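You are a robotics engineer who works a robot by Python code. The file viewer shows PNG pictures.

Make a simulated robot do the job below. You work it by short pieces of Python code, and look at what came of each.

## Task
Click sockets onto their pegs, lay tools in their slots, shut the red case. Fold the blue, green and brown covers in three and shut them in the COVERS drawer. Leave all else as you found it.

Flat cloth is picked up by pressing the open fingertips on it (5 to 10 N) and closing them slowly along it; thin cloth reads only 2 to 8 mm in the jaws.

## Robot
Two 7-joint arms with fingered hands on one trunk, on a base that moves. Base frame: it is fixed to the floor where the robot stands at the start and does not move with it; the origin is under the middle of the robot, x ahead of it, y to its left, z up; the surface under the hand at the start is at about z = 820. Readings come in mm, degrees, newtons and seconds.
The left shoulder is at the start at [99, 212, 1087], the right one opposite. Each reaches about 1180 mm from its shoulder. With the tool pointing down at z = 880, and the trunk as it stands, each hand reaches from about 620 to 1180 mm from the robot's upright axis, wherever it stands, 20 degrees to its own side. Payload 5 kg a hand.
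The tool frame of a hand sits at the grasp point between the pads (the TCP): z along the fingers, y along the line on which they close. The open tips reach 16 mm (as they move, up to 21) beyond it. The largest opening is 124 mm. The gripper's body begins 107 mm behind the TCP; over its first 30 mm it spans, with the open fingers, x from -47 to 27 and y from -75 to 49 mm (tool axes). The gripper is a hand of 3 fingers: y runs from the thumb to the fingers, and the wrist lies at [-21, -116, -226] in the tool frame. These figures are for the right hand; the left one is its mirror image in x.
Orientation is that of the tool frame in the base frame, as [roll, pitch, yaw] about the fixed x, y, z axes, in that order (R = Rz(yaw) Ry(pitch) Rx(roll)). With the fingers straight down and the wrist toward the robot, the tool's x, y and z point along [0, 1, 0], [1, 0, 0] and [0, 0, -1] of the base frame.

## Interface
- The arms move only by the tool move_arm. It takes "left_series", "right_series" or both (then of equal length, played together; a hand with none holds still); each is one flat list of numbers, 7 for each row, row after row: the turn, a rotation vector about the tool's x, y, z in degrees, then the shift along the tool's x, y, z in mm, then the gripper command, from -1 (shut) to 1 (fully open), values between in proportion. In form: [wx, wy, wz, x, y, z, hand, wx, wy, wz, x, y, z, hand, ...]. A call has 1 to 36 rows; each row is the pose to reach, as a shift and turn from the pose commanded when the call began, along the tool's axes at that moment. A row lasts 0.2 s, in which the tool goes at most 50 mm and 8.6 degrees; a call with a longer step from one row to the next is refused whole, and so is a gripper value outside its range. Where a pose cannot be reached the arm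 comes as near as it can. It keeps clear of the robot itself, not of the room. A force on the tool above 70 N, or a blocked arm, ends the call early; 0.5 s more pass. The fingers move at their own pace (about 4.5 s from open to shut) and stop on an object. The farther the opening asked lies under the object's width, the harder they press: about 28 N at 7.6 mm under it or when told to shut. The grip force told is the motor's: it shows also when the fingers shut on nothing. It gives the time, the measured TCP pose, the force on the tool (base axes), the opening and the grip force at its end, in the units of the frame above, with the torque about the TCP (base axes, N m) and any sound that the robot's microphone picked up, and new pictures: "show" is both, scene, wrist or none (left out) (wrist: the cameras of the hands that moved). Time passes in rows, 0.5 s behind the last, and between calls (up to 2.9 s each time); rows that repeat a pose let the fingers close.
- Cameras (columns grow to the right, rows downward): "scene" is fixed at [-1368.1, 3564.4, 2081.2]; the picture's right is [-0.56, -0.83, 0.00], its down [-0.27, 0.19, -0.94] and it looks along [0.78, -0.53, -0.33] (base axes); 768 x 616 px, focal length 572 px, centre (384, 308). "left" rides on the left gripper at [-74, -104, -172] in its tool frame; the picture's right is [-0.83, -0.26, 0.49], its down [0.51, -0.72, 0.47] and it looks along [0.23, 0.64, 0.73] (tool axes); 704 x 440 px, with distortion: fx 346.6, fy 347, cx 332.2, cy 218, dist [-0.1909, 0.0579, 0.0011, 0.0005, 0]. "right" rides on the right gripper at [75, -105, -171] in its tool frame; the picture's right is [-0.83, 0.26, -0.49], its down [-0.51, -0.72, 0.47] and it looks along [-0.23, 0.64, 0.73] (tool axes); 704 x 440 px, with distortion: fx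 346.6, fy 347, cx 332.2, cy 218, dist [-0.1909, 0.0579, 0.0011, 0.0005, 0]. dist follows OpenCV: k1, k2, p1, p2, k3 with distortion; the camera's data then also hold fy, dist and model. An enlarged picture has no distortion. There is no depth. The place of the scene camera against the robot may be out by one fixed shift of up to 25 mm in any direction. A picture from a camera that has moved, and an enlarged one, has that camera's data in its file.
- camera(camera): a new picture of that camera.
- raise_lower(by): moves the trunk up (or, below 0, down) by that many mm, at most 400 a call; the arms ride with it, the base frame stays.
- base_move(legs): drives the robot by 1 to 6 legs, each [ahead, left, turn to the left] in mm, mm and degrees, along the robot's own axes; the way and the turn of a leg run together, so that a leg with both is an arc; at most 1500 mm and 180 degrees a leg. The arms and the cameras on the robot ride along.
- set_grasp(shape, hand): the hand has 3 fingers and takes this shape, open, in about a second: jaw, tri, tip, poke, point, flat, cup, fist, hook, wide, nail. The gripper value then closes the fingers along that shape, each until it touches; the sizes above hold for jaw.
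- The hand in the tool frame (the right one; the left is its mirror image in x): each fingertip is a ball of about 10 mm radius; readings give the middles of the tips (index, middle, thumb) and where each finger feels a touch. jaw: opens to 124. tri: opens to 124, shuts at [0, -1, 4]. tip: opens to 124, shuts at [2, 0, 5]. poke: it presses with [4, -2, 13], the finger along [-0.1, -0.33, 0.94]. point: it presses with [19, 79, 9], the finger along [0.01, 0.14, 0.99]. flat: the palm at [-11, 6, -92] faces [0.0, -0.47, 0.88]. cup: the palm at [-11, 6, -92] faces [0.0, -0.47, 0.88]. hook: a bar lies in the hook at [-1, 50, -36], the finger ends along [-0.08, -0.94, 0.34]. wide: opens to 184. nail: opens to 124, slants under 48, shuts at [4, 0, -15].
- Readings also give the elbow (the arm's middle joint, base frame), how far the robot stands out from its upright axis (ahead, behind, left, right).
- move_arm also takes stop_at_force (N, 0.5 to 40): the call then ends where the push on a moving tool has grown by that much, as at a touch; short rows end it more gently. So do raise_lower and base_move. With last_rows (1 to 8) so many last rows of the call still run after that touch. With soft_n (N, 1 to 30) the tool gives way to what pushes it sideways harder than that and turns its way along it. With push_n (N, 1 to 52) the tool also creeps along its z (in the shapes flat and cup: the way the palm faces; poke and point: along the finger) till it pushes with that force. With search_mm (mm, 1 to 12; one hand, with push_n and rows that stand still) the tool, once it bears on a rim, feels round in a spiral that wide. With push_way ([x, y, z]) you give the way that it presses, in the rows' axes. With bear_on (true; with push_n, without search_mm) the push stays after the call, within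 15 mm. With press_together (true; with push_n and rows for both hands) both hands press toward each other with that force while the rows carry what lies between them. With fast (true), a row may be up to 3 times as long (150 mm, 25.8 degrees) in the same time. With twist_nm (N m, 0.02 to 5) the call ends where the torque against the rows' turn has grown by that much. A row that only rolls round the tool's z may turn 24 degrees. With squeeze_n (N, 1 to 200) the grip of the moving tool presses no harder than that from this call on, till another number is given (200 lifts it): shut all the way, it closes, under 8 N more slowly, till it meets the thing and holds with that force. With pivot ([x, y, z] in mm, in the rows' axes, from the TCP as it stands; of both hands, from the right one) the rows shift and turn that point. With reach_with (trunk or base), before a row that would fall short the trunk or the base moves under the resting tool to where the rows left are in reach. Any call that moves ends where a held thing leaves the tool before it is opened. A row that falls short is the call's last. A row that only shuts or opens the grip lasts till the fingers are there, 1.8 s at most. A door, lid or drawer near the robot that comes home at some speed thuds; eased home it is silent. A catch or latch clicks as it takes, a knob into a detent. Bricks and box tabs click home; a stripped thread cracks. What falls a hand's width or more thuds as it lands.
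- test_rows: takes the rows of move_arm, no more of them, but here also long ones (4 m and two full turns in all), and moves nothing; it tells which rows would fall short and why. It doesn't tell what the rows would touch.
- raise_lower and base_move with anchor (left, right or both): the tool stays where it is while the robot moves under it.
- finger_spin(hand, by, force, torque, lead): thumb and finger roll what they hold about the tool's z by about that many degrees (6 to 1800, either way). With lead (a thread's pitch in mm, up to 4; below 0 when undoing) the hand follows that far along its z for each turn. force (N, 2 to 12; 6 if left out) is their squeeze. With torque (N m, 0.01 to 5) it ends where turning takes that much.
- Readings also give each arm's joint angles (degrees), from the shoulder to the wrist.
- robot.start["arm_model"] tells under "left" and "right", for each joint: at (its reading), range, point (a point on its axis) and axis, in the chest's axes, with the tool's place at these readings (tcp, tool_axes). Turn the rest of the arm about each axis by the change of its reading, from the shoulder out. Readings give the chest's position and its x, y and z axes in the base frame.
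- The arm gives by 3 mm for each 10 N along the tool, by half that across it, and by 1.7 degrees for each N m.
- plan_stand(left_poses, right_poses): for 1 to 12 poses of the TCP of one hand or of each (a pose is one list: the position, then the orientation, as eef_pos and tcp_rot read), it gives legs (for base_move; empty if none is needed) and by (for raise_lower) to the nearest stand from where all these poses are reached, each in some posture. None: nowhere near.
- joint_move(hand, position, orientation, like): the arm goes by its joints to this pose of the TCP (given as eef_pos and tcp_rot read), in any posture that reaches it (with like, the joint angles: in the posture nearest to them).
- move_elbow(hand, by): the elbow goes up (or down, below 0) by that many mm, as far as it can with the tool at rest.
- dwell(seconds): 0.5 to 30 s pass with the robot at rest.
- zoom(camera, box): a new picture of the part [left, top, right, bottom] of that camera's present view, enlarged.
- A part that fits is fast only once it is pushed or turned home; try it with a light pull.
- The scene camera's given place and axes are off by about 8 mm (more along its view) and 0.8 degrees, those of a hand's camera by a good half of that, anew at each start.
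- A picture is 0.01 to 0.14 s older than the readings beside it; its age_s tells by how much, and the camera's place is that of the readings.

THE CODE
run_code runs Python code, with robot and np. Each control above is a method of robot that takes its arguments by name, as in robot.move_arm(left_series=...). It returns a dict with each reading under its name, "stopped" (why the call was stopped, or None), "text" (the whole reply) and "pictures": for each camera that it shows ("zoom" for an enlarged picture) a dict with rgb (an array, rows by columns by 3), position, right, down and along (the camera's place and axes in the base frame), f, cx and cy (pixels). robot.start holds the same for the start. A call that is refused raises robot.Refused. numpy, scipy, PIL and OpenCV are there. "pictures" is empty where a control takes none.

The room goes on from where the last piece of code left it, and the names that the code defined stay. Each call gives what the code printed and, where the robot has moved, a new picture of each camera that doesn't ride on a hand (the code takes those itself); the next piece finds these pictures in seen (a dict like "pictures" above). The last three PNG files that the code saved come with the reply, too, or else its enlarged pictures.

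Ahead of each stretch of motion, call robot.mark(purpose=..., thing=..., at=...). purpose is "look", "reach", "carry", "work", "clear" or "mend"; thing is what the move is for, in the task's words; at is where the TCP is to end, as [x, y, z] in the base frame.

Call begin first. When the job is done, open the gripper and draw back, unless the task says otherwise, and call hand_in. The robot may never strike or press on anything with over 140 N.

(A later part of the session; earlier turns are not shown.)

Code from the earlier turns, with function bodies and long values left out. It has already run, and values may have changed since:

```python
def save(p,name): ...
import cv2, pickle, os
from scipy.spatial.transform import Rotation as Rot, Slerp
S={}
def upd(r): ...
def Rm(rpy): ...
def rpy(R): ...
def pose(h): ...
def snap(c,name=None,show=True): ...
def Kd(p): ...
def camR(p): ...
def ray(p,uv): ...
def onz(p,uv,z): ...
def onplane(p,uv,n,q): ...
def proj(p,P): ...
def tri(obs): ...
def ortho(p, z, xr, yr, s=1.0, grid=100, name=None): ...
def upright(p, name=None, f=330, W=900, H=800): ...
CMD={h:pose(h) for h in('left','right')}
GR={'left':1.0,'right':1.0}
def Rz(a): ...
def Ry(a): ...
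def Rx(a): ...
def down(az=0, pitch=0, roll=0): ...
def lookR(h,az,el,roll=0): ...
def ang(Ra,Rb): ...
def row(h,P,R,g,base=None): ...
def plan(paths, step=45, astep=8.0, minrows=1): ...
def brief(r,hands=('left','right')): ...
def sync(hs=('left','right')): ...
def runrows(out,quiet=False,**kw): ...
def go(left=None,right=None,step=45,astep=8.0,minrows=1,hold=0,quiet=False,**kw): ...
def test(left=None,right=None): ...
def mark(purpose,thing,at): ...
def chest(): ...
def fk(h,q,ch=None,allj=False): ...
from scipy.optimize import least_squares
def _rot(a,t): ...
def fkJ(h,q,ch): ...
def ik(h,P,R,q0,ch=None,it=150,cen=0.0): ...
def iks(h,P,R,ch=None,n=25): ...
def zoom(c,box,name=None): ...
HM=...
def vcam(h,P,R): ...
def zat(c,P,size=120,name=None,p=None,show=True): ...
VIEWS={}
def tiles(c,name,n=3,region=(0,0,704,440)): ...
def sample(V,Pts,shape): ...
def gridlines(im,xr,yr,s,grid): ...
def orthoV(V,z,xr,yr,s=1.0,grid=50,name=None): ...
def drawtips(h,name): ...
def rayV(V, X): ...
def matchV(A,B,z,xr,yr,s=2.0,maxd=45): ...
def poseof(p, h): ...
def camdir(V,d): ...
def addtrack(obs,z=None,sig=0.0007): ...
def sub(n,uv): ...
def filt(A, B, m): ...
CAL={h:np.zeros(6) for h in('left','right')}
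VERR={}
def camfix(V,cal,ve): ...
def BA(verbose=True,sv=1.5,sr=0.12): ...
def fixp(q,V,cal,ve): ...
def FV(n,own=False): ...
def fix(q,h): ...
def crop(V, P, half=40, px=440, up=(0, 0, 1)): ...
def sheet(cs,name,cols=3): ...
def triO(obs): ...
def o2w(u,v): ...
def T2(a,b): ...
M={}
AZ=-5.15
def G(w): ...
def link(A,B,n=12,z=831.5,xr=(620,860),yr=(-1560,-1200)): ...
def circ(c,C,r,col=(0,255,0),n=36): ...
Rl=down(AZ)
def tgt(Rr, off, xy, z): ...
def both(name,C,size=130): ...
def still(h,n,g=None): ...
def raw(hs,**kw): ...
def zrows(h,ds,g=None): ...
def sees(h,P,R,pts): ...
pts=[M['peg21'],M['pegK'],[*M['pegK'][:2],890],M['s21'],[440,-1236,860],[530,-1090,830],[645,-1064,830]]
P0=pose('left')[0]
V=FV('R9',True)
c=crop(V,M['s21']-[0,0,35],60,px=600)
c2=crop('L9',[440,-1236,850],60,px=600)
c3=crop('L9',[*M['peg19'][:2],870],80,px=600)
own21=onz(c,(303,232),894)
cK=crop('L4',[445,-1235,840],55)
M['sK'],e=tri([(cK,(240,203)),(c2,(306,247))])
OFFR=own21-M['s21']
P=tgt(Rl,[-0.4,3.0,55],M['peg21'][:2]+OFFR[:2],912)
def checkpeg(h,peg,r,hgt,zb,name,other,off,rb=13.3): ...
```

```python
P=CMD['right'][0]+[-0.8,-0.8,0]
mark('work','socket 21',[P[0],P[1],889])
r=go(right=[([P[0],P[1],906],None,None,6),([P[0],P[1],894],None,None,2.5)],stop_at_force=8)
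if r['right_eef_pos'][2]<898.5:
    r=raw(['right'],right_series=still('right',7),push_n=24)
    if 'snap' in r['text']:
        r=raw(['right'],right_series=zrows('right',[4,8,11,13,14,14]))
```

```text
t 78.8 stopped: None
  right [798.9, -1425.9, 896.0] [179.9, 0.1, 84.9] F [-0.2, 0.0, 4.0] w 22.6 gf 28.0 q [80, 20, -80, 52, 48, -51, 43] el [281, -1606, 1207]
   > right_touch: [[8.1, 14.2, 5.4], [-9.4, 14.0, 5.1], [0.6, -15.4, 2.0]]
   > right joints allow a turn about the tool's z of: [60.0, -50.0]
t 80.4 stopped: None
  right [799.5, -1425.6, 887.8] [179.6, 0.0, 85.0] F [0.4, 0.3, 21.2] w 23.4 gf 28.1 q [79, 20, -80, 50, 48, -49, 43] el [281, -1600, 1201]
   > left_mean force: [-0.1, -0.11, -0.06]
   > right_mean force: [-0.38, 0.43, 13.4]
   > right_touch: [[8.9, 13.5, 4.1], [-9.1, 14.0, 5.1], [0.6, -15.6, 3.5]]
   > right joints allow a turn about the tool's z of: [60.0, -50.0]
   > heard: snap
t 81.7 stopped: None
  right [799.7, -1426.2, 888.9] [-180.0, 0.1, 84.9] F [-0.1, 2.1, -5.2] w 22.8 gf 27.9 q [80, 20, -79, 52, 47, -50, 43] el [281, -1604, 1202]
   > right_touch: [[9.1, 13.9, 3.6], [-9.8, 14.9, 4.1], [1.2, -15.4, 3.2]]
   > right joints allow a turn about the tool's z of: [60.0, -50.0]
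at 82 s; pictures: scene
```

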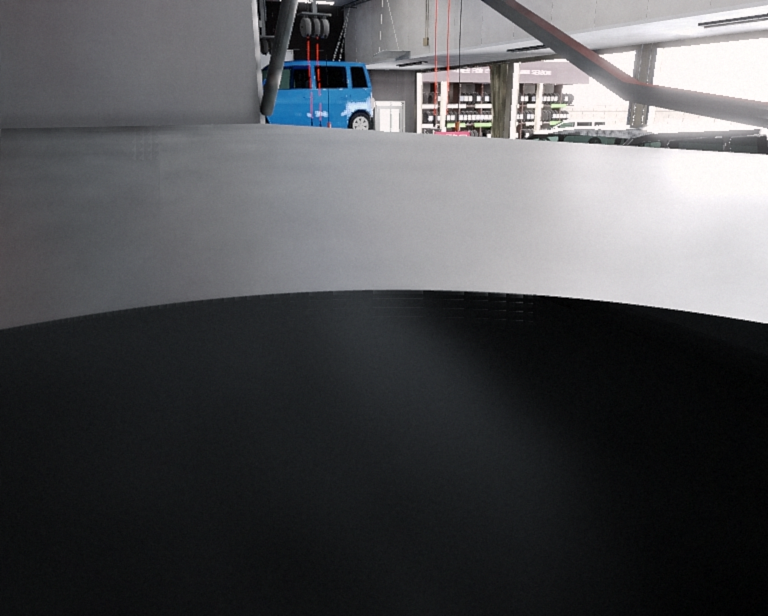

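```python
mark('clear','socket 21',[780,-1420,955])
r=raw(['right'],right_series=[0,0,0,0,0,1,G(50)]);GR['right']=G(50)
P0=pose('right')[0]
go(right=[(P0+[-1,0,32],None,G(52),15),([780,-1420,955],Rl,G(52),25)],quiet=True)
P=tgt(Rl,[-0.4,3.0,0],M['sK'][:2]+OFFR[:2],857)
mark('reach','KEY socket',P)
go(right=[([470,-1250,940],Rl,G(52),42),([*P[:2],905],Rl,G(52),22)])
z=fix(zat('right',M['sK']-[0,0,20],200),'right');c=crop(dict(p=z,T=[]),M['sK']-[0,0,20],55,px=600);circ(c,M['sK']+OFFR,14.7);circ(c,[*M['sK'][:2],821]+OFFR,12.5)
save(c,'a.png')
```

```text
t 83.3 stopped: None
  right [799.0, -1427.0, 888.3] [179.9, 0.2, 84.9] F [-0.1, 0.3, -0.2] w 50.4 gf 0.1 q [79, 20, -79, 52, 47, -50, 43] el [280, -1604, 1201]
   > right joints allow a turn about the tool's z of: [60.0, -50.0]
t 87.8 stopped: None
  right [433.3, -1231.7, 906.2] [-179.8, -0.4, 84.8] F [0.1, 0.3, -0.2] w 51.9 gf 0.1 q [70, 30, -87, 116, 24, -88, 87] el [216, -1675, 1144]
   > right joints allow a turn about the tool's z of: [80.0, -250.0]
at 88 s; pictures: scene, a.png
```

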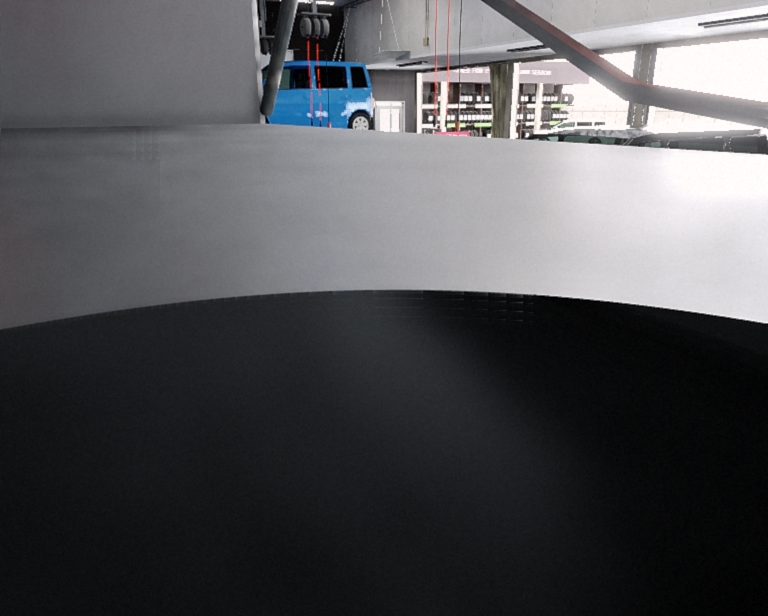

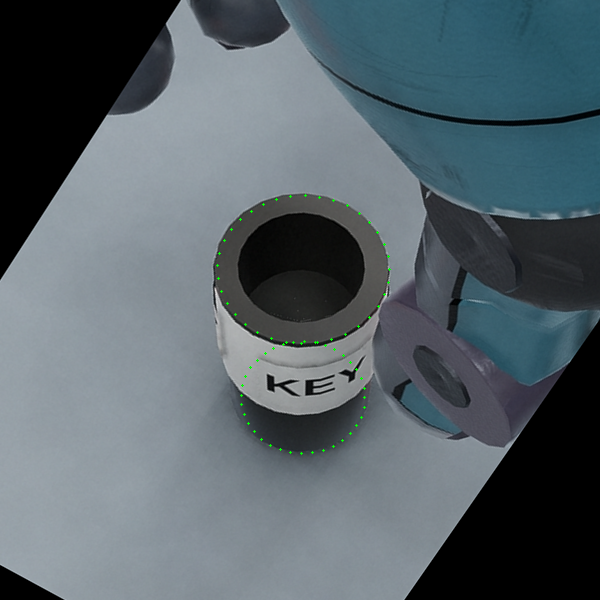

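```python
go(right=[(P,Rl,G(50),15)],quiet=True)
r=go(right=[(P,Rl,G(12))],hold=2)
P=tgt(Rl,[-0.4,3.0,38],M['pegK'][:2]+OFFR[:2]+[-0.5,-0.7],894)
mark('carry','KEY socket',[P[0],P[1],872])
go(right=[([436,-1235,885],Rl,None,15),([470,-1265,915],Rl,None,28),([720,-1490,915],Rl,None,42),(P+[-12,0,8],Rl,None,25),(P,Rl,None,10)])
ca,cb=checkpeg('right','pegK',14.8,50.5,858,'a','L9',OFFR,13.4)
```

```text
t 90.6 stopped: None
  right [433.4, -1231.1, 857.4] [-179.8, -0.4, 84.9] F [-0.3, 0.4, -0.2] w 24.1 gf 19.4 q [67, 29, -89, 112, 20, -84, 88] el [207, -1671, 1124]
   > left_mean force: [-0.07, 0.06, -0.1]
   > right_mean force: [0.0, 0.07, 0.09]
   > right_touch: [[8.4, 13.5, 3.2], [-8.7, 15.0, 3.8], [-0.3, -12.2, 3.0]]
   > right joints allow a turn about the tool's z of: [90.0, -80.0]
t 94.7 stopped: None
  right [792.3, -1505.1, 893.0] [-179.6, -0.1, 84.9] F [-0.2, 0.2, -1.4] w 21.5 gf 28.4 q [80, 26, -80, 53, 53, -48, 38] el [264, -1650, 1212]
   > right_touch: [[8.0, 12.5, 4.0], [-8.8, 15.0, 5.0], [-0.5, -14.0, 3.1]]
   > right joints allow a turn about the tool's z of: [70.0, -50.0]
at 95 s; pictures: scene, a.png
```

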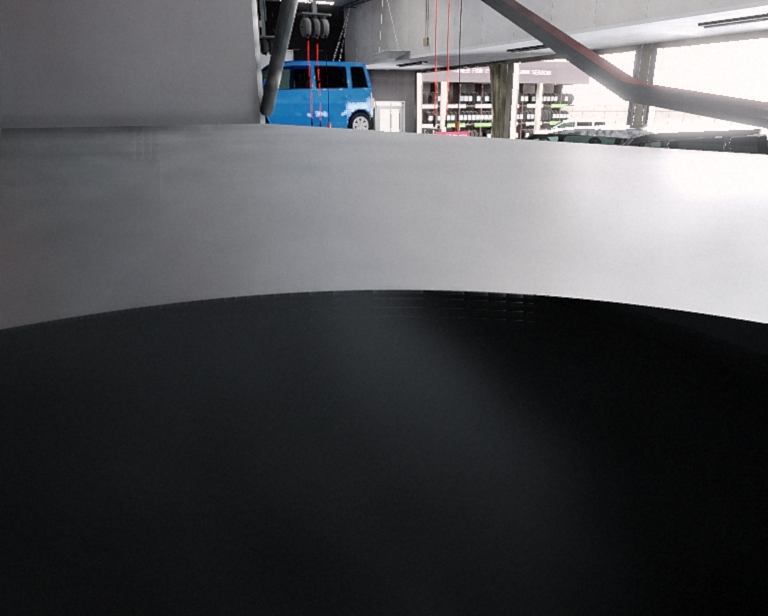

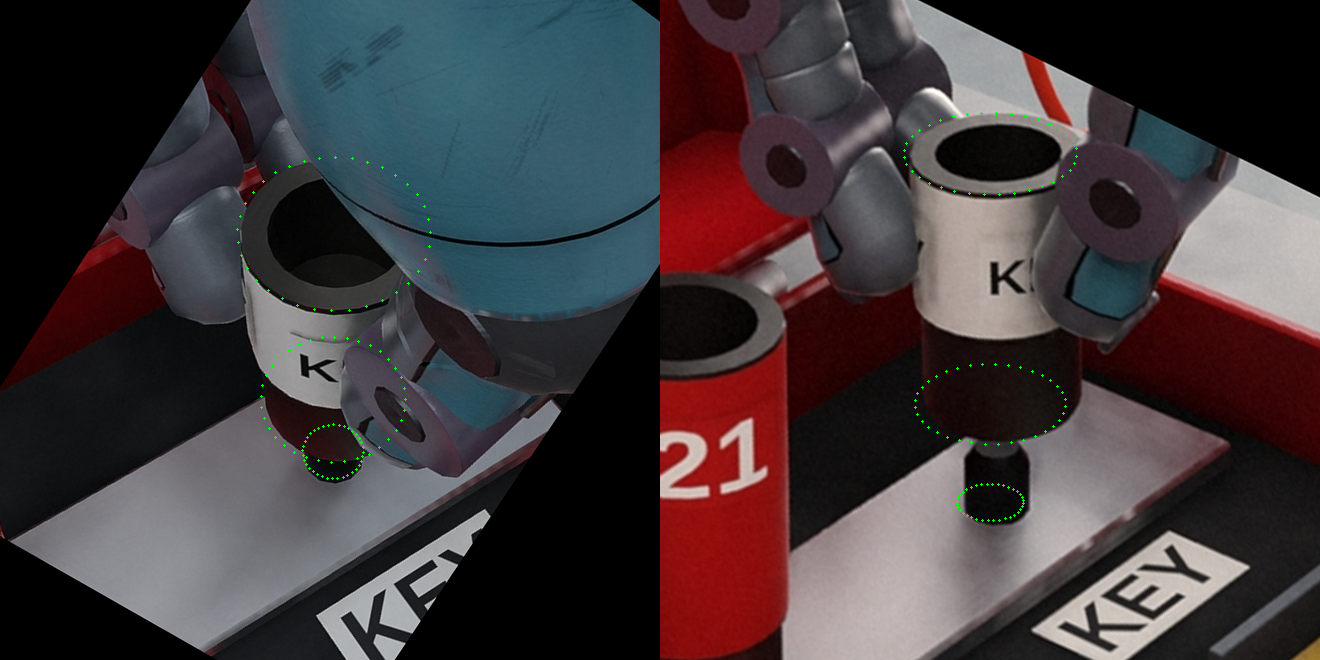

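```python
P=CMD['right'][0]+[0.4,0.5,0]
mark('work','KEY socket',[P[0],P[1],872])
r=go(right=[([P[0],P[1],889],None,None,6),([P[0],P[1],877],None,None,2.5)],stop_at_force=8)
if r['right_eef_pos'][2]<882:
    r=raw(['right'],right_series=still('right',7),push_n=24)
    if 'snap' in r['text']:
        r=raw(['right'],right_series=zrows('right',[4,8,11,13,13.5,13.5]))
```

```text
t 96.3 stopped: None
  right [792.0, -1504.2, 878.7] [-179.8, -0.2, 84.9] F [0.1, 0.5, 4.5] w 20.7 gf 28.3 q [79, 25, -80, 51, 53, -46, 38] el [264, -1644, 1205]
   > right_touch: [[8.7, 12.8, 4.4], [-8.9, 14.7, 5.0], [-0.6, -12.4, 3.4]]
   > right joints allow a turn about the tool's z of: [70.0, -50.0]
t 98.1 stopped: None
  right [791.8, -1503.5, 870.4] [179.8, -0.3, 84.9] F [-4.3, -0.7, 22.4] w 21.3 gf 27.7 q [78, 25, -80, 50, 52, -45, 37] el [264, -1640, 1199]
   > left_mean force: [0.0, -0.05, 0.08]
   > right_mean force: [-2.63, 0.35, 15.44]
   > right_touch: [[7.8, 12.1, 3.6], [-8.6, 14.6, 3.8], [-0.8, -12.7, 3.9]]
   > right joints allow a turn about the tool's z of: [60.0, -40.0]
   > heard: snap
t 99.4 stopped: None
  right [792.1, -1503.9, 871.9] [-179.9, -0.2, 84.9] F [-3.8, 2.5, -2.7] w 20.5 gf 27.8 q [79, 25, -80, 51, 52, -46, 38] el [263, -1643, 1200]
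   > right_touch: [[7.9, 13.3, 5.2], [-9.1, 15.1, 4.6], [-1.4, -13.2, 2.6]]
   > right joints allow a turn about the tool's z of: [70.0, -50.0]
at 99 s; pictures: scene
```

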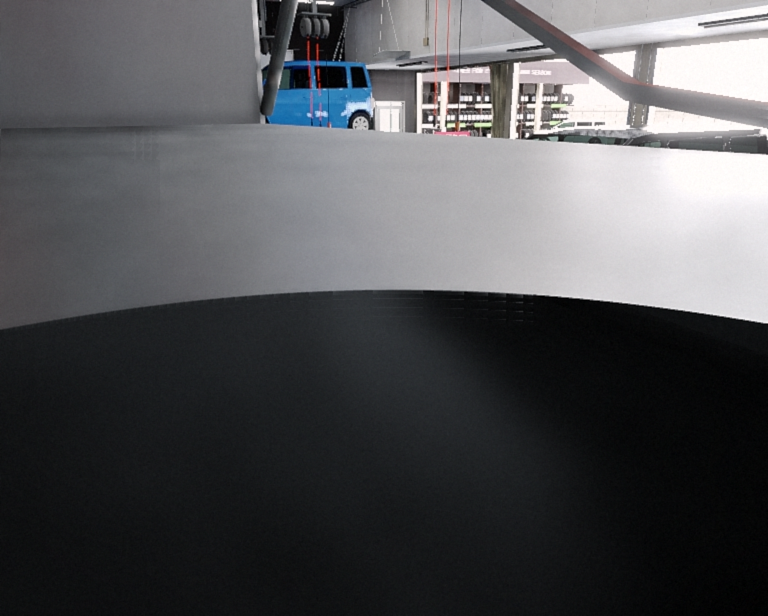

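```python
mark('clear','KEY socket',[770,-1505,950])
r=raw(['right'],right_series=[0,0,0,0,0,0.5,G(46)]);GR['right']=G(46)
P0=pose('right')[0]
go(right=[(P0+[-1,0,35],None,G(46),17),([750,-1506,950],Rl,G(46),28),([600,-1512,950],down(-2),None,40)],quiet=True)
r=upd(robot.set_grasp(shape='tip',hand='right'));GR['right']=1.0;print(S['right_fingertips'],S['right_gripper_width'])
Rp=down(0.4)
P=tgt(Rp,[2,0,5],np.array([432.2,-1520])+OFFR[:2],834)
mark('reach','hanger pin',P)
go(right=[([455,-1520,905],Rp,G(36),20),([*P[:2],875],Rp,G(36),14)])
print(S['right_fingertips'])
tiles('right','R10',3,(60,150,460,440))
orthoV(FV('R10',True),819+17.3,(380,490),(-1590,-1450),6,grid=10,name='a');save(VIEWS['R10']['p'],'b.png')
tiles('left','L10',2,(300,0,704,250))
save(zat('left',[805,-1400,880],200),'c.png')
```

```text
t 101.2 stopped: None
  right [792.4, -1504.4, 871.0] [-179.9, -0.2, 84.9] F [-0.2, 0.3, -0.2] w 46.4 gf 0.0 q [79, 25, -80, 51, 52, -46, 38] el [263, -1642, 1200]
   > right joints allow a turn about the tool's z of: [60.0, -50.0]
[[1.0, 70.7, 3.5], [-13.1, -4.2, -54.9], [0.3, -70.9, 2.6]] 117.4
t 108.0 stopped: None
  right [428.9, -1519.7, 875.4] [180.0, -0.2, 90.3] F [0.1, 0.5, -0.3] w 36.3 gf 0.0 q [65, 63, -82, 118, 29, -57, 68] el [35, -1866, 1220]
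   > right joints allow a turn about the tool's z of: [110.0, -220.0]
[[1.4, 27.6, 4.8], [-11.3, -3.6, -56.8], [0.1, -29.4, 2.1]]
at 108 s; pictures: scene, a.png, b.png, c.png
```

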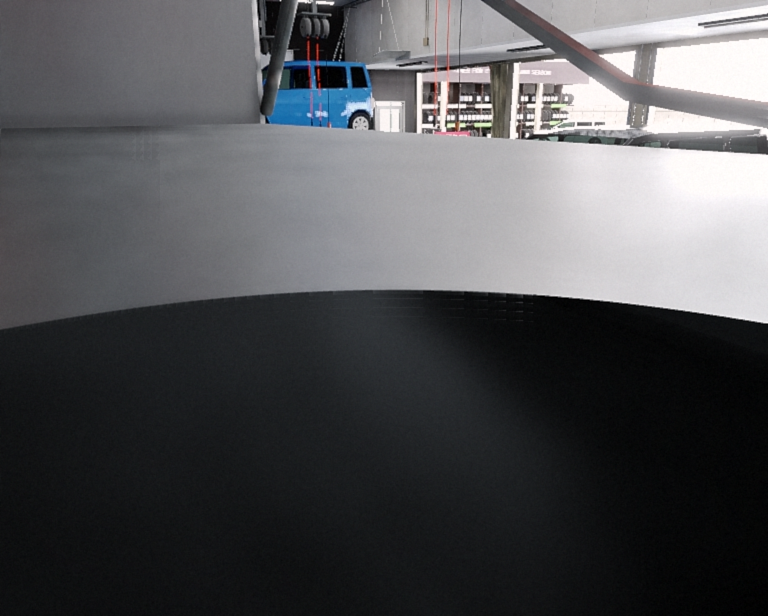

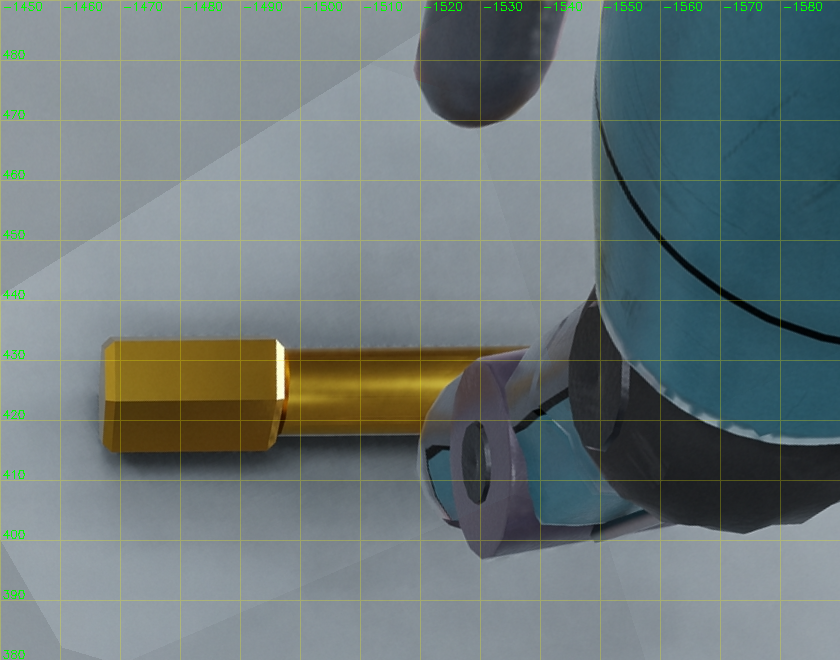

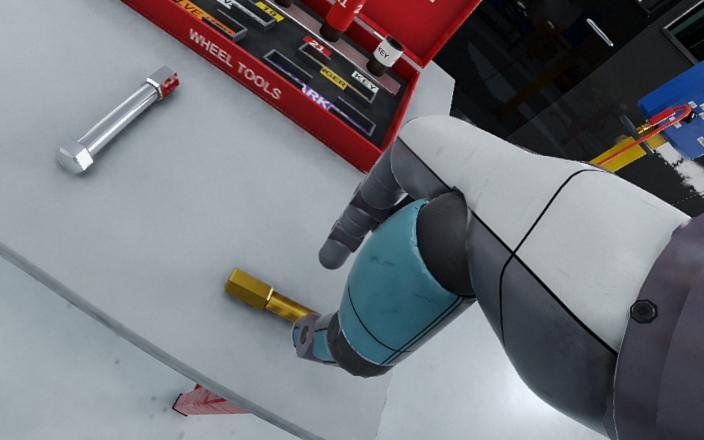

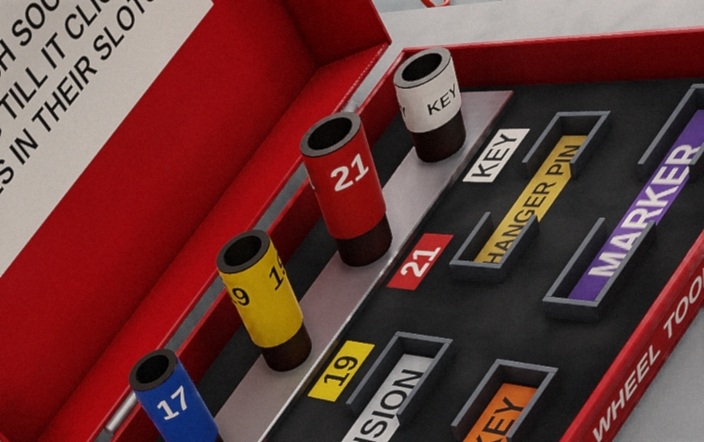

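```python
P=np.array([429.2,-1518.6,830])
r=go(right=[([*P[:2],845],Rp,G(34),15),(P,Rp,G(34),2.5)],stop_at_force=2.5)
print(S['right_fingertips'])
zt=r['right_eef_pos'][2]
r=raw(['right'],right_series=[0,0,0,0,0,-1.5,G(34)]+[0,0,0,0,0,-1.5,G(2)]*2,squeeze_n=16);GR['right']=G(2)
print(S['right_fingertips'])
save(zat('right',[428,-1505,828],220),'a.png')
```

```text
t 111.0 stopped: stopped in row 9 (right hand): the force on the tool changed by as much as was asked; the commanded pose now lies on the row's line, as far along as the tool got
  right [429.4, -1518.7, 834.8] [180.0, -0.2, 90.3] F [-0.2, 0.0, 0.4] w 35.5 gf 0.0 q [63, 61, -84, 115, 25, -55, 70] el [39, -1858, 1203]
   > right_touch: [[6.4, 28.9, 16.3], -, -]
   > right joints allow a turn about the tool's z of: [120.0, -40.0]
   > stopped in row 9 (right hand): the force on the tool changed by as much as was asked; the commanded pose now lies on the row's line, as far along as the tool got
[[2.7, 26.8, 5.1], [-12.6, -4.1, -57.1], [-0.1, -27.3, 1.9]]
t 113.3 stopped: None
  right [429.0, -1518.5, 837.0] [180.0, -0.2, 90.2] F [0.4, 0.1, 1.3] w 5.9 gf 16.0 q [63, 61, -84, 115, 25, -55, 69] el [39, -1858, 1204]
   > left_mean force: [-0.19, -0.14, 0.25]
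   > right_mean force: [0.19, 0.07, 1.11]
   > right_touch: [[2.8, 2.6, 7.2], -, [-0.3, -8.7, 5.7]]
   > right joints allow a turn about the tool's z of: [120.0, -40.0]
[[2.9, 8.8, 4.7], [-13.0, -4.9, -66.3], [-0.5, -16.2, 2.9]]
at 113 s; pictures: scene, a.png
```

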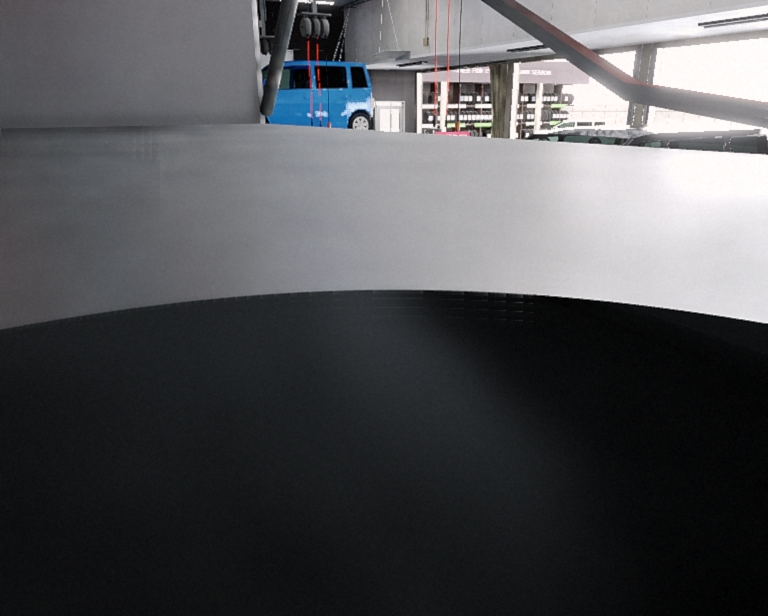

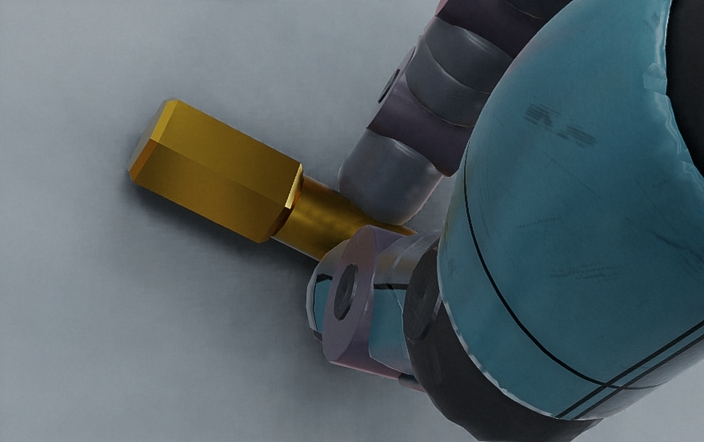

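```python
pinC=(M['pinBL']+M['pinFL']+M['pinBR']+M['pinFR'])/4;print(pinC)
mark('carry','hanger pin',[pinC[0],pinC[1],847])
P0=pose('right')[0]
r=go(right=[(P0+[0,0,16],None,None,8)])
print(S['right_fingertips'])
save(zat('right',[428,-1505,844],220),'a.png')
```

```text
[  727.4 -1466.    841.8]
t 114.3 stopped: stopped in row 2 (right hand): the held thing left the tool; the commanded pose is now the measured one
  right [428.9, -1518.2, 852.1] [-179.9, -0.2, 90.2] F [-0.1, 0.2, -0.6] w 0.0 gf 0.0 q [64, 62, -83, 117, 27, -56, 69] el [37, -1861, 1210]
   > right joints allow a turn about the tool's z of: [110.0, -220.0]
   > stopped in row 2 (right hand): the held thing left the tool; the commanded pose is now the measured one
[[4.4, 5.0, 4.9], [-12.0, -5.2, -60.7], [-0.1, -11.5, 2.9]]
at 114 s; pictures: scene, a.png
```

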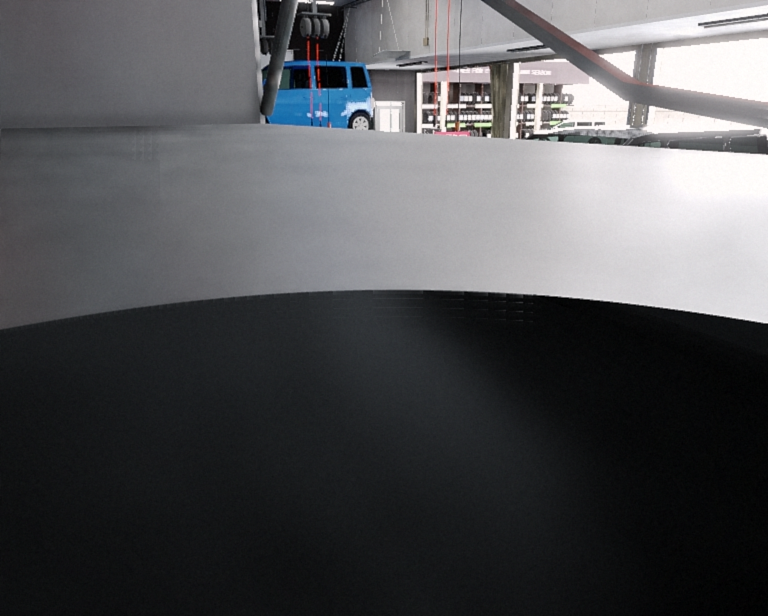

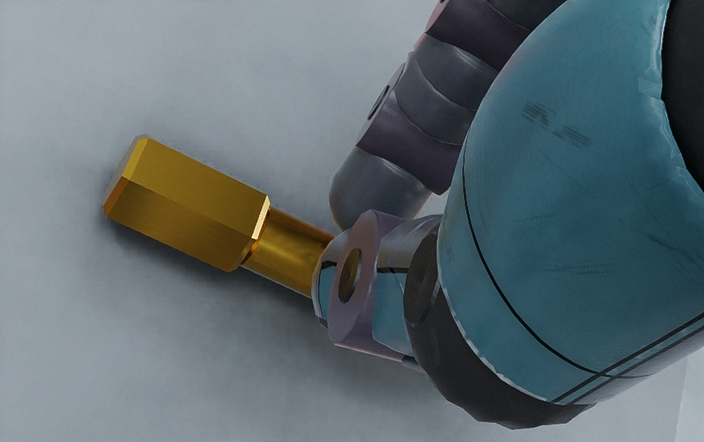

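```python
mark('mend','hanger pin',[429,-1519,825])
r=upd(robot.set_grasp(shape='nail',hand='right'));GR['right']=1.0;sync(['right']);print(S['right_fingertips'],S['right_gripper_width'])
tiles('right','R11',3,(150,200,460,440))
orthoV(FV('R11',True),818.5+17.3,(380,490),(-1590,-1450),6,grid=10,name='a')
r=raw(['right'],right_series=[0,0,0,0,0,0,G(26)]*3,squeeze_n=10);GR['right']=G(26);print(S['right_fingertips'])
save(zat('right',[428,-1515,850],200),'b.png');save(zat('left',[428,-1515,860],110),'c.png')
```

```text
[[0.2, 70.1, 3.4], [-12.7, -4.1, -57.0], [0.4, -69.1, 3.6]] 119.1
t 118.2 stopped: None
  right [429.0, -1518.2, 852.2] [-179.9, -0.2, 90.2] F [-0.3, -0.1, -0.3] w 27.2 gf 0.1 q [64, 62, -83, 117, 27, -56, 69] el [37, -1861, 1210]
   > left_mean force: [-0.2, -0.08, 0.23]
   > right_mean force: [-0.19, 0.25, -0.22]
   > right joints allow a turn about the tool's z of: [110.0, -220.0]
[[5.0, 22.7, -14.9], [-12.7, -4.1, -57.0], [2.9, -23.8, -15.8]]
at 118 s; pictures: scene, a.png, b.png, c.png
```

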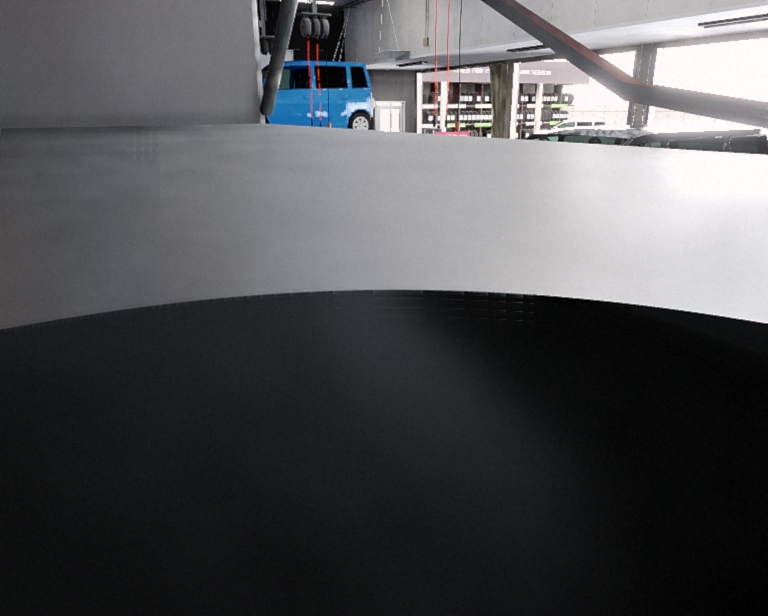

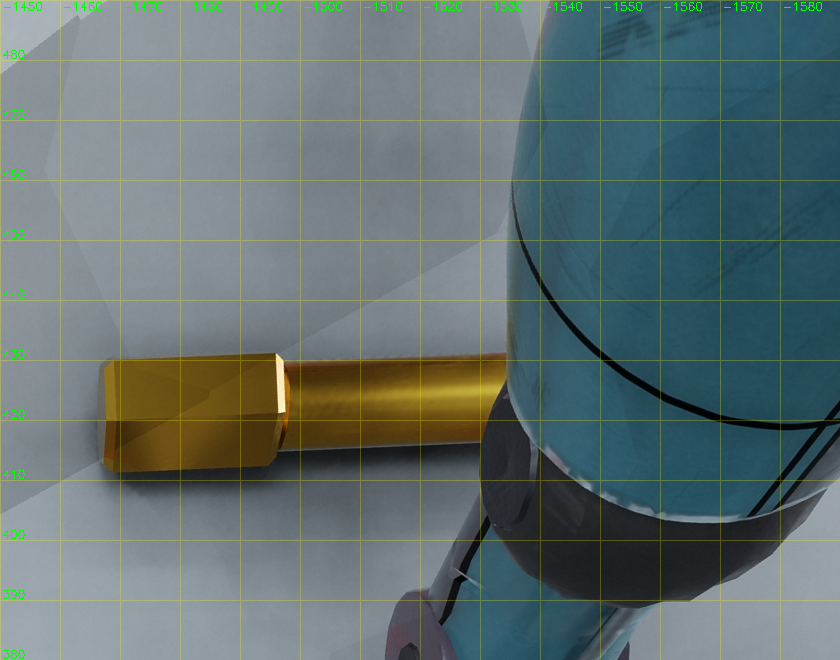

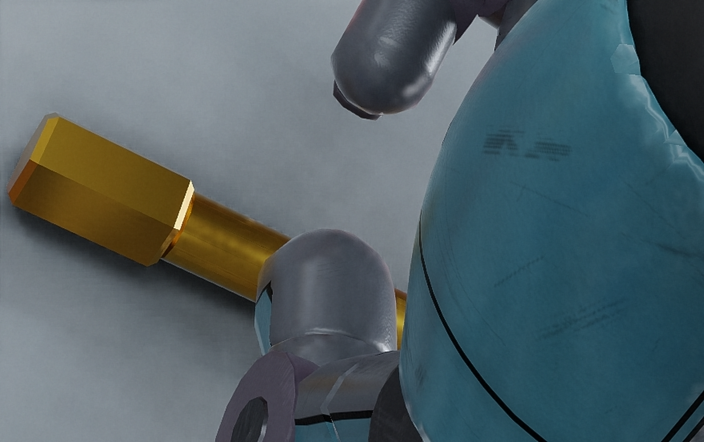

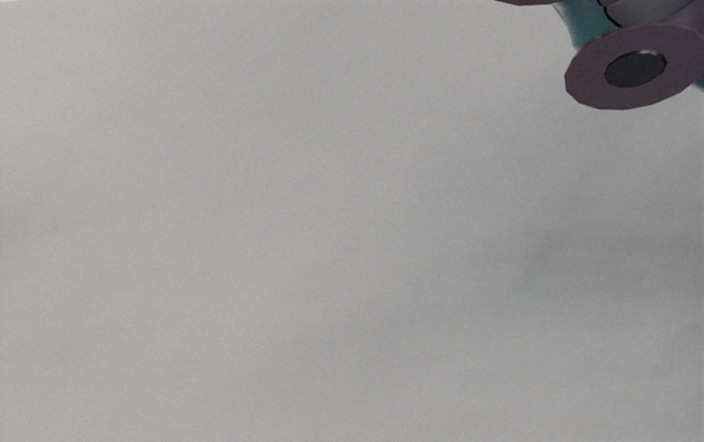

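```python
Rp=down(2.3)
P=tgt(Rp,[4,-0.5,0],[427.1,-1517.6],810)
r=go(right=[([*P[:2],835],Rp,G(26),15),([*P[:2],822],Rp,G(26),8),(P,Rp,G(26),2.5)],stop_at_force=2.5)
print(S['right_fingertips'])
r=raw(['right'],right_series=[0,0,0,0,0,0,-1]*3,squeeze_n=8,push_n=3);GR['right']=-1
print(S['right_fingertips'])
save(zat('right',[428,-1505,828],220),'a.png')
```

```text
t 121.2 stopped: stopped in row 9 (right hand): the force on the tool changed by as much as was asked; the commanded pose now lies on the row's line, as far along as the tool got
  right [428.1, -1521.1, 813.3] [-180.0, -0.2, 92.1] F [-0.1, 0.0, 2.1] w 26.4 gf 0.1 q [61, 61, -84, 113, 24, -52, 68] el [35, -1856, 1194]
   > right_touch: [[10.1, 17.0, -5.3], -, -]
   > right joints allow a turn about the tool's z of: [120.0, -40.0]
   > stopped in row 9 (right hand): the force on the tool changed by as much as was asked; the commanded pose now lies on the row's line, as far along as the tool got
[[5.0, 22.7, -14.9], [-11.8, -3.1, -56.3], [2.9, -23.8, -15.8]]
t 123.5 stopped: None
  right [427.6, -1520.9, 812.5] [-180.0, -0.2, 92.0] F [0.4, -0.2, 2.5] w 8.6 gf 7.6 q [61, 61, -84, 113, 24, -52, 68] el [35, -1855, 1193]
   > left_mean force: [-0.11, -0.07, 0.18]
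   > right_mean force: [-0.19, 0.03, 3.28]
   > right_touch: [[7.8, 6.5, -13.2], -, [3.7, -8.9, -14.5]]
   > right joints allow a turn about the tool's z of: [120.0, -40.0]
[[5.9, 11.9, -14.7], [-12.7, -4.1, -69.8], [2.9, -16.7, -17.2]]
at 124 s; pictures: scene, a.png
```

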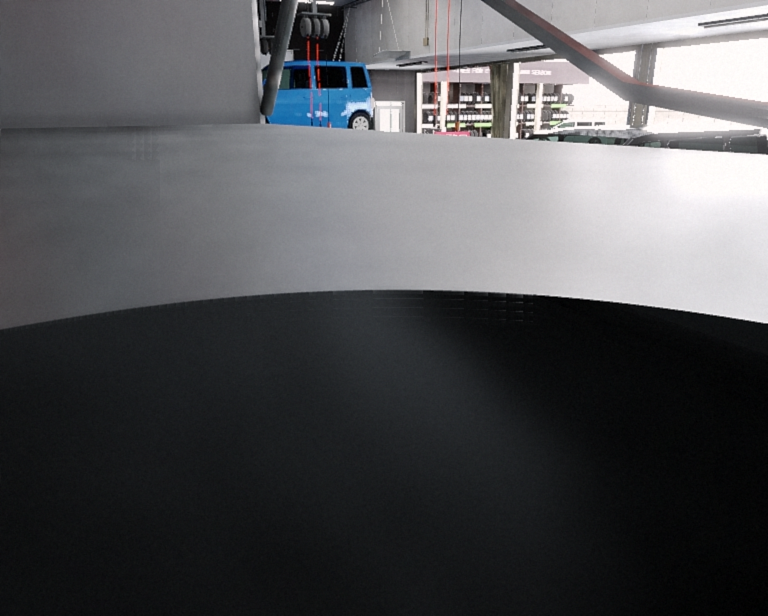

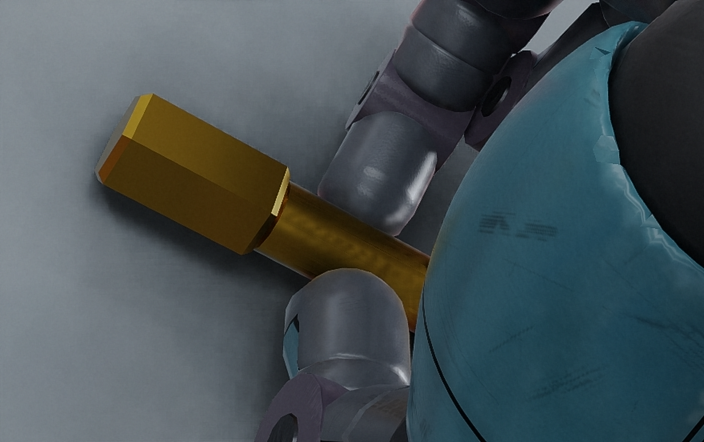

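```python
mark('carry','hanger pin',[pinC[0],pinC[1],823])
P0=pose('right')[0]
r=go(right=[(P0+[0,0,24],None,None,8)],squeeze_n=10);sync(['right'])
if not r['stopped']:
    OFFC=np.array([-3.8,2.2,-2.3])
    P=tgt(Rl,[4,-1.5,0],pinC[:2]+OFFC[:2],843)
    go(right=[([455,-1515,868],down(1),None,22),([660,-1478,875],Rl,None,38),(P+[-10,0,18],Rl,None,25),(P,Rl,None,9)])
    print(S['right_fingertips'])
    tiles('right','R12',3,(150,170,460,440));tiles('left','L12',2,(400,0,600,160))
    VERR['L12']=VERR['L9']
    ca=crop(FV('R12',True),[*pinC[:2],850],70,px=700);cb=crop(FV('L12'),[*pinC[:2],860],80,px=700);sheet([ca,cb],'a',2)
```

```text
t 124.5 stopped: None
  right [427.6, -1521.3, 835.2] [-179.9, -0.1, 92.1] F [-0.2, 0.4, -1.8] w 3.6 gf 10.0 q [62, 62, -83, 115, 26, -54, 67] el [33, -1860, 1203]
   > right_touch: [[1.3, 4.1, -7.8], -, [2.4, -7.8, -9.2]]
   > right joints allow a turn about the tool's z of: [120.0, -40.0]
t 127.8 stopped: None
  right [724.8, -1467.2, 844.5] [179.8, 0.4, 84.9] F [-0.2, 0.2, -1.5] w 3.8 gf 9.7 q [74, 31, -80, 68, 41, -51, 51] el [229, -1684, 1175]
   > right_touch: [[2.0, 3.7, -7.9], -, [4.4, -7.8, -9.6]]
   > right joints allow a turn about the tool's z of: [90.0, -80.0]
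[[6.2, 10.3, -13.5], [-11.7, -2.9, -70.8], [2.8, -15.9, -15.9]]
at 128 s; pictures: scene, a.png
```

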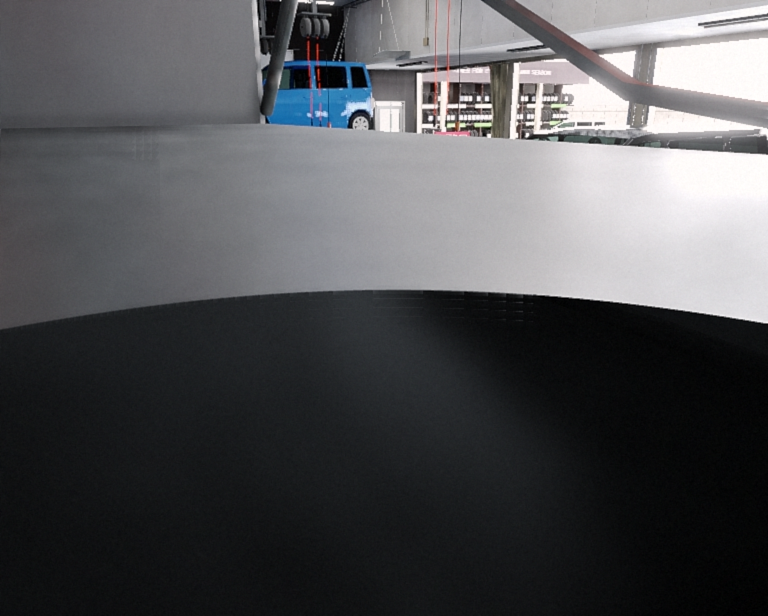

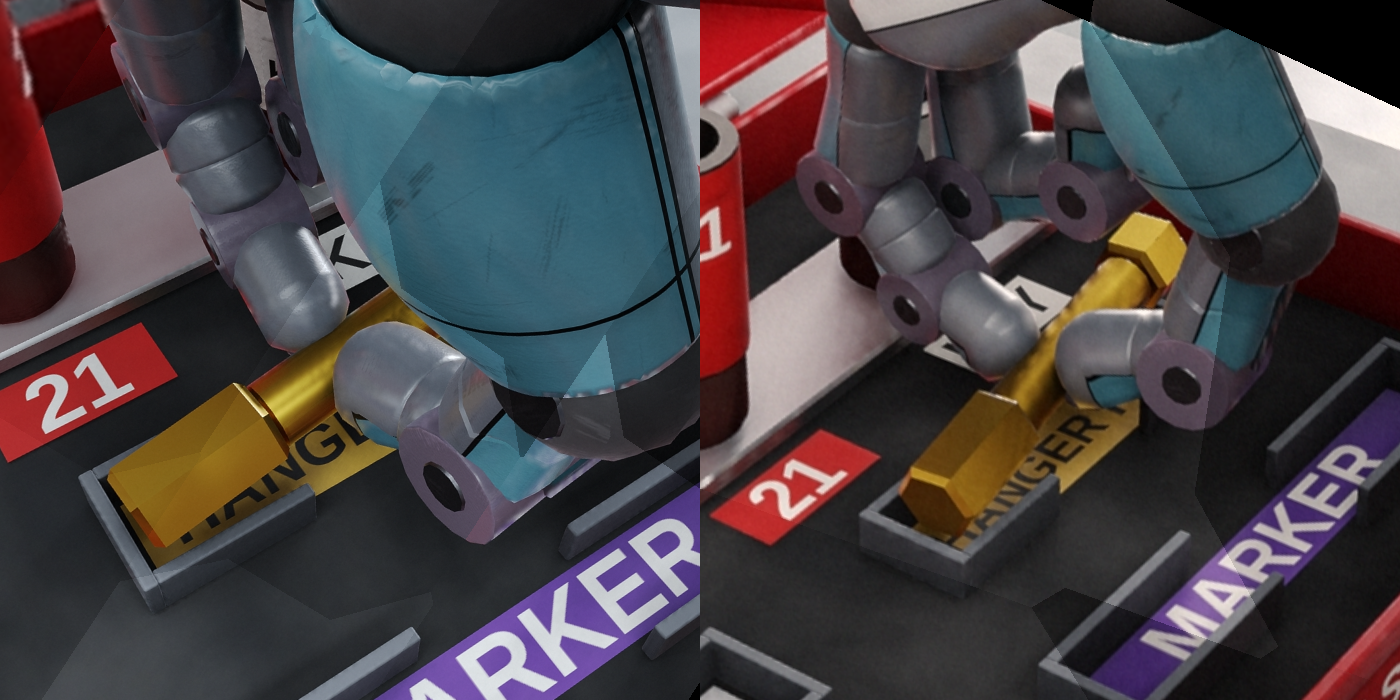

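```python
C=[728,-1435,848]
tiles('left','L12',1,(420,40,520,130))
ca=crop(FV('R12',True),C,35,px=700);cb=crop(FV('L12'),C,35,px=700);sheet([ca,cb],'a',2)
cc=crop(FV('L12'),[724,-1490,870],40,px=700);save(cc,'b.png')
```

```text
at 128 s; pictures: a.png, b.png
```

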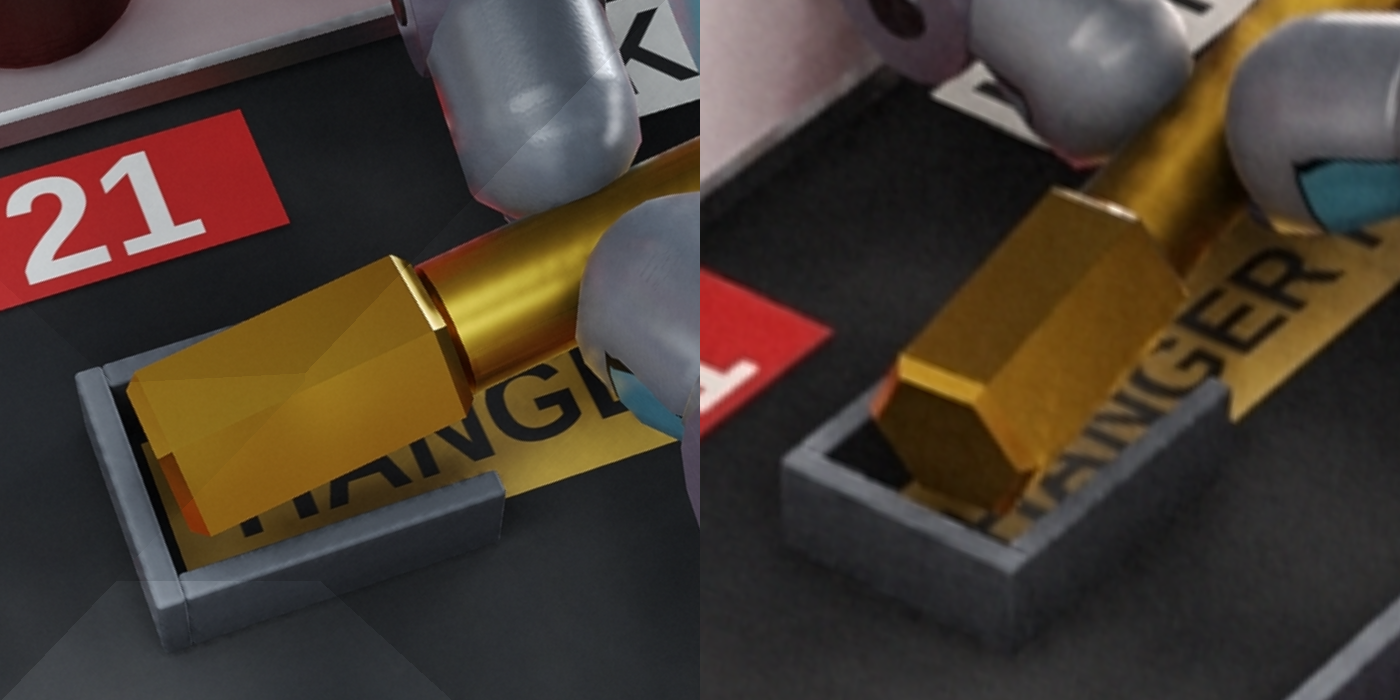

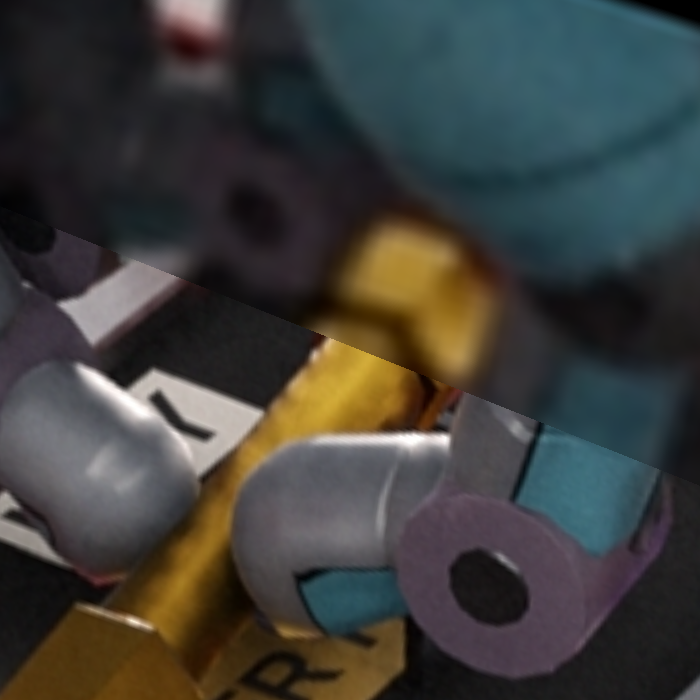

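```python
U=np.array([np.cos(np.radians(AZ)),np.sin(np.radians(AZ)),0]);Vv=np.array([-U[1],U[0],0]);CF=np.c_[U,Vv,[0,0,1]]
def regcam(c,pts):
    # shift camera sideways so that known points fall on their pixels
    c=dict(c);A=np.zeros((3,3));b=np.zeros(3)
    for X,uv in pts:
        v=ray(c,uv)[0];Mx=np.eye(3)-np.outer(v,v);A+=Mx;b+=Mx@(X-c['position'])
    d=np.linalg.solve(A+0.02*np.eye(3),b);c['position']=c['position']+d;print('shift',d);return c
def fitpose(cams,obs,C0):
    def f(x):
        R=CF@Rot.from_euler('zxy',x[3:],degrees=True).as_matrix();res=[]
        for c,o in zip(cams,obs):
            for loc,uv in o:
                X=C0+CF@x[:3]+R@np.array(loc,float);v=ray(c,uv)[0];d=X-c['position'];res+=list(d-v*(v@d))
        return np.array(res)
    s=least_squares(f,np.zeros(6));print('fwd,left,up',s.x[:3],'yaw,tilt(left up),roll',s.x[3:],'rms',np.sqrt((s.fun**2).mean()).round(2));return s.x
ra=regcam(ca,[(M['pinBL'],(76,373)),(M['pinFL'],(160,608))]);rb=regcam(cb,[(M['pinBL'],(81,460)),(M['pinFL'],(312,571))])
loc=[(5,48.5,8.66),(5,21.5,8.66),(-5,21.5,8.66),(-5,48.5,8.66),(-10,48.5,0),(-10,21.5,0)]
x=fitpose([ra,rb],[list(zip(loc,[(137,379),(390,256),(434,331),(173,453),(213,536),(466,415)])),list(zip(loc,[(203,351),(352,194),(434,224),(287,385),(336,468),(483,298)]))],np.array([*pinC[:2],831.5+8.66]))
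```

```text
shift [ 4.  -2.2  1.9]
shift [1.  0.1 0.1]
fwd,left,up [ 0.7  1.5 15.2] yaw,tilt(left up),roll [ 4.6 -6.6  1.3] rms 0.2
at 128 s; pictures: none, as the robot has not moved
```

```python
def correct(h,x,C,dz=0,tilt=0):
    P0,R0=CMD[h];Rc=Rz(-x[3])@Rot.from_rotvec(U*np.radians(-x[4]*tilt)).as_matrix()
    return C+Rc@(P0-C)-CF@[x[0],x[1],0]+[0,0,dz],Rc@R0
Cw=np.array([*pinC[:2],831.5+8.66])+CF@x[:3]+OFFC
P,R=correct('right',x,Cw,-1,0.5)
r=go(right=[(P,R,None,3),(P+[0,0,-16],R,None,2.5)],astep=3,stop_at_force=3)
tiles('right','R13',2,(200,220,400,400));tiles('left','L13',2,(410,20,560,140));VERR['L13']=VERR['L9']
ca=crop(FV('R13',True),[*pinC[:2],840],62,px=700);cb=crop(FV('L13'),[*pinC[:2],845],62,px=700);sheet([ca,cb],'a',2)
```

```text
t 130.4 stopped: stopped in row 9 (right hand): the force on the tool changed by as much as was asked; the commanded pose now lies on the row's line, as far along as the tool got
  right [723.5, -1467.8, 827.9] [179.7, -3.1, 80.6] F [-0.3, 0.5, -0.6] w 4.0 gf 9.5 q [73, 31, -79, 67, 40, -50, 57] el [224, -1683, 1164]
   > right_touch: [[1.7, 2.6, -6.8], -, [1.8, -7.4, -10.7]]
   > right joints allow a turn about the tool's z of: [90.0, -80.0]
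   > stopped in row 9 (right hand): the force on the tool changed by as much as was asked; the commanded pose now lies on the row's line, as far along as the tool got
at 130 s; pictures: scene, a.png
```

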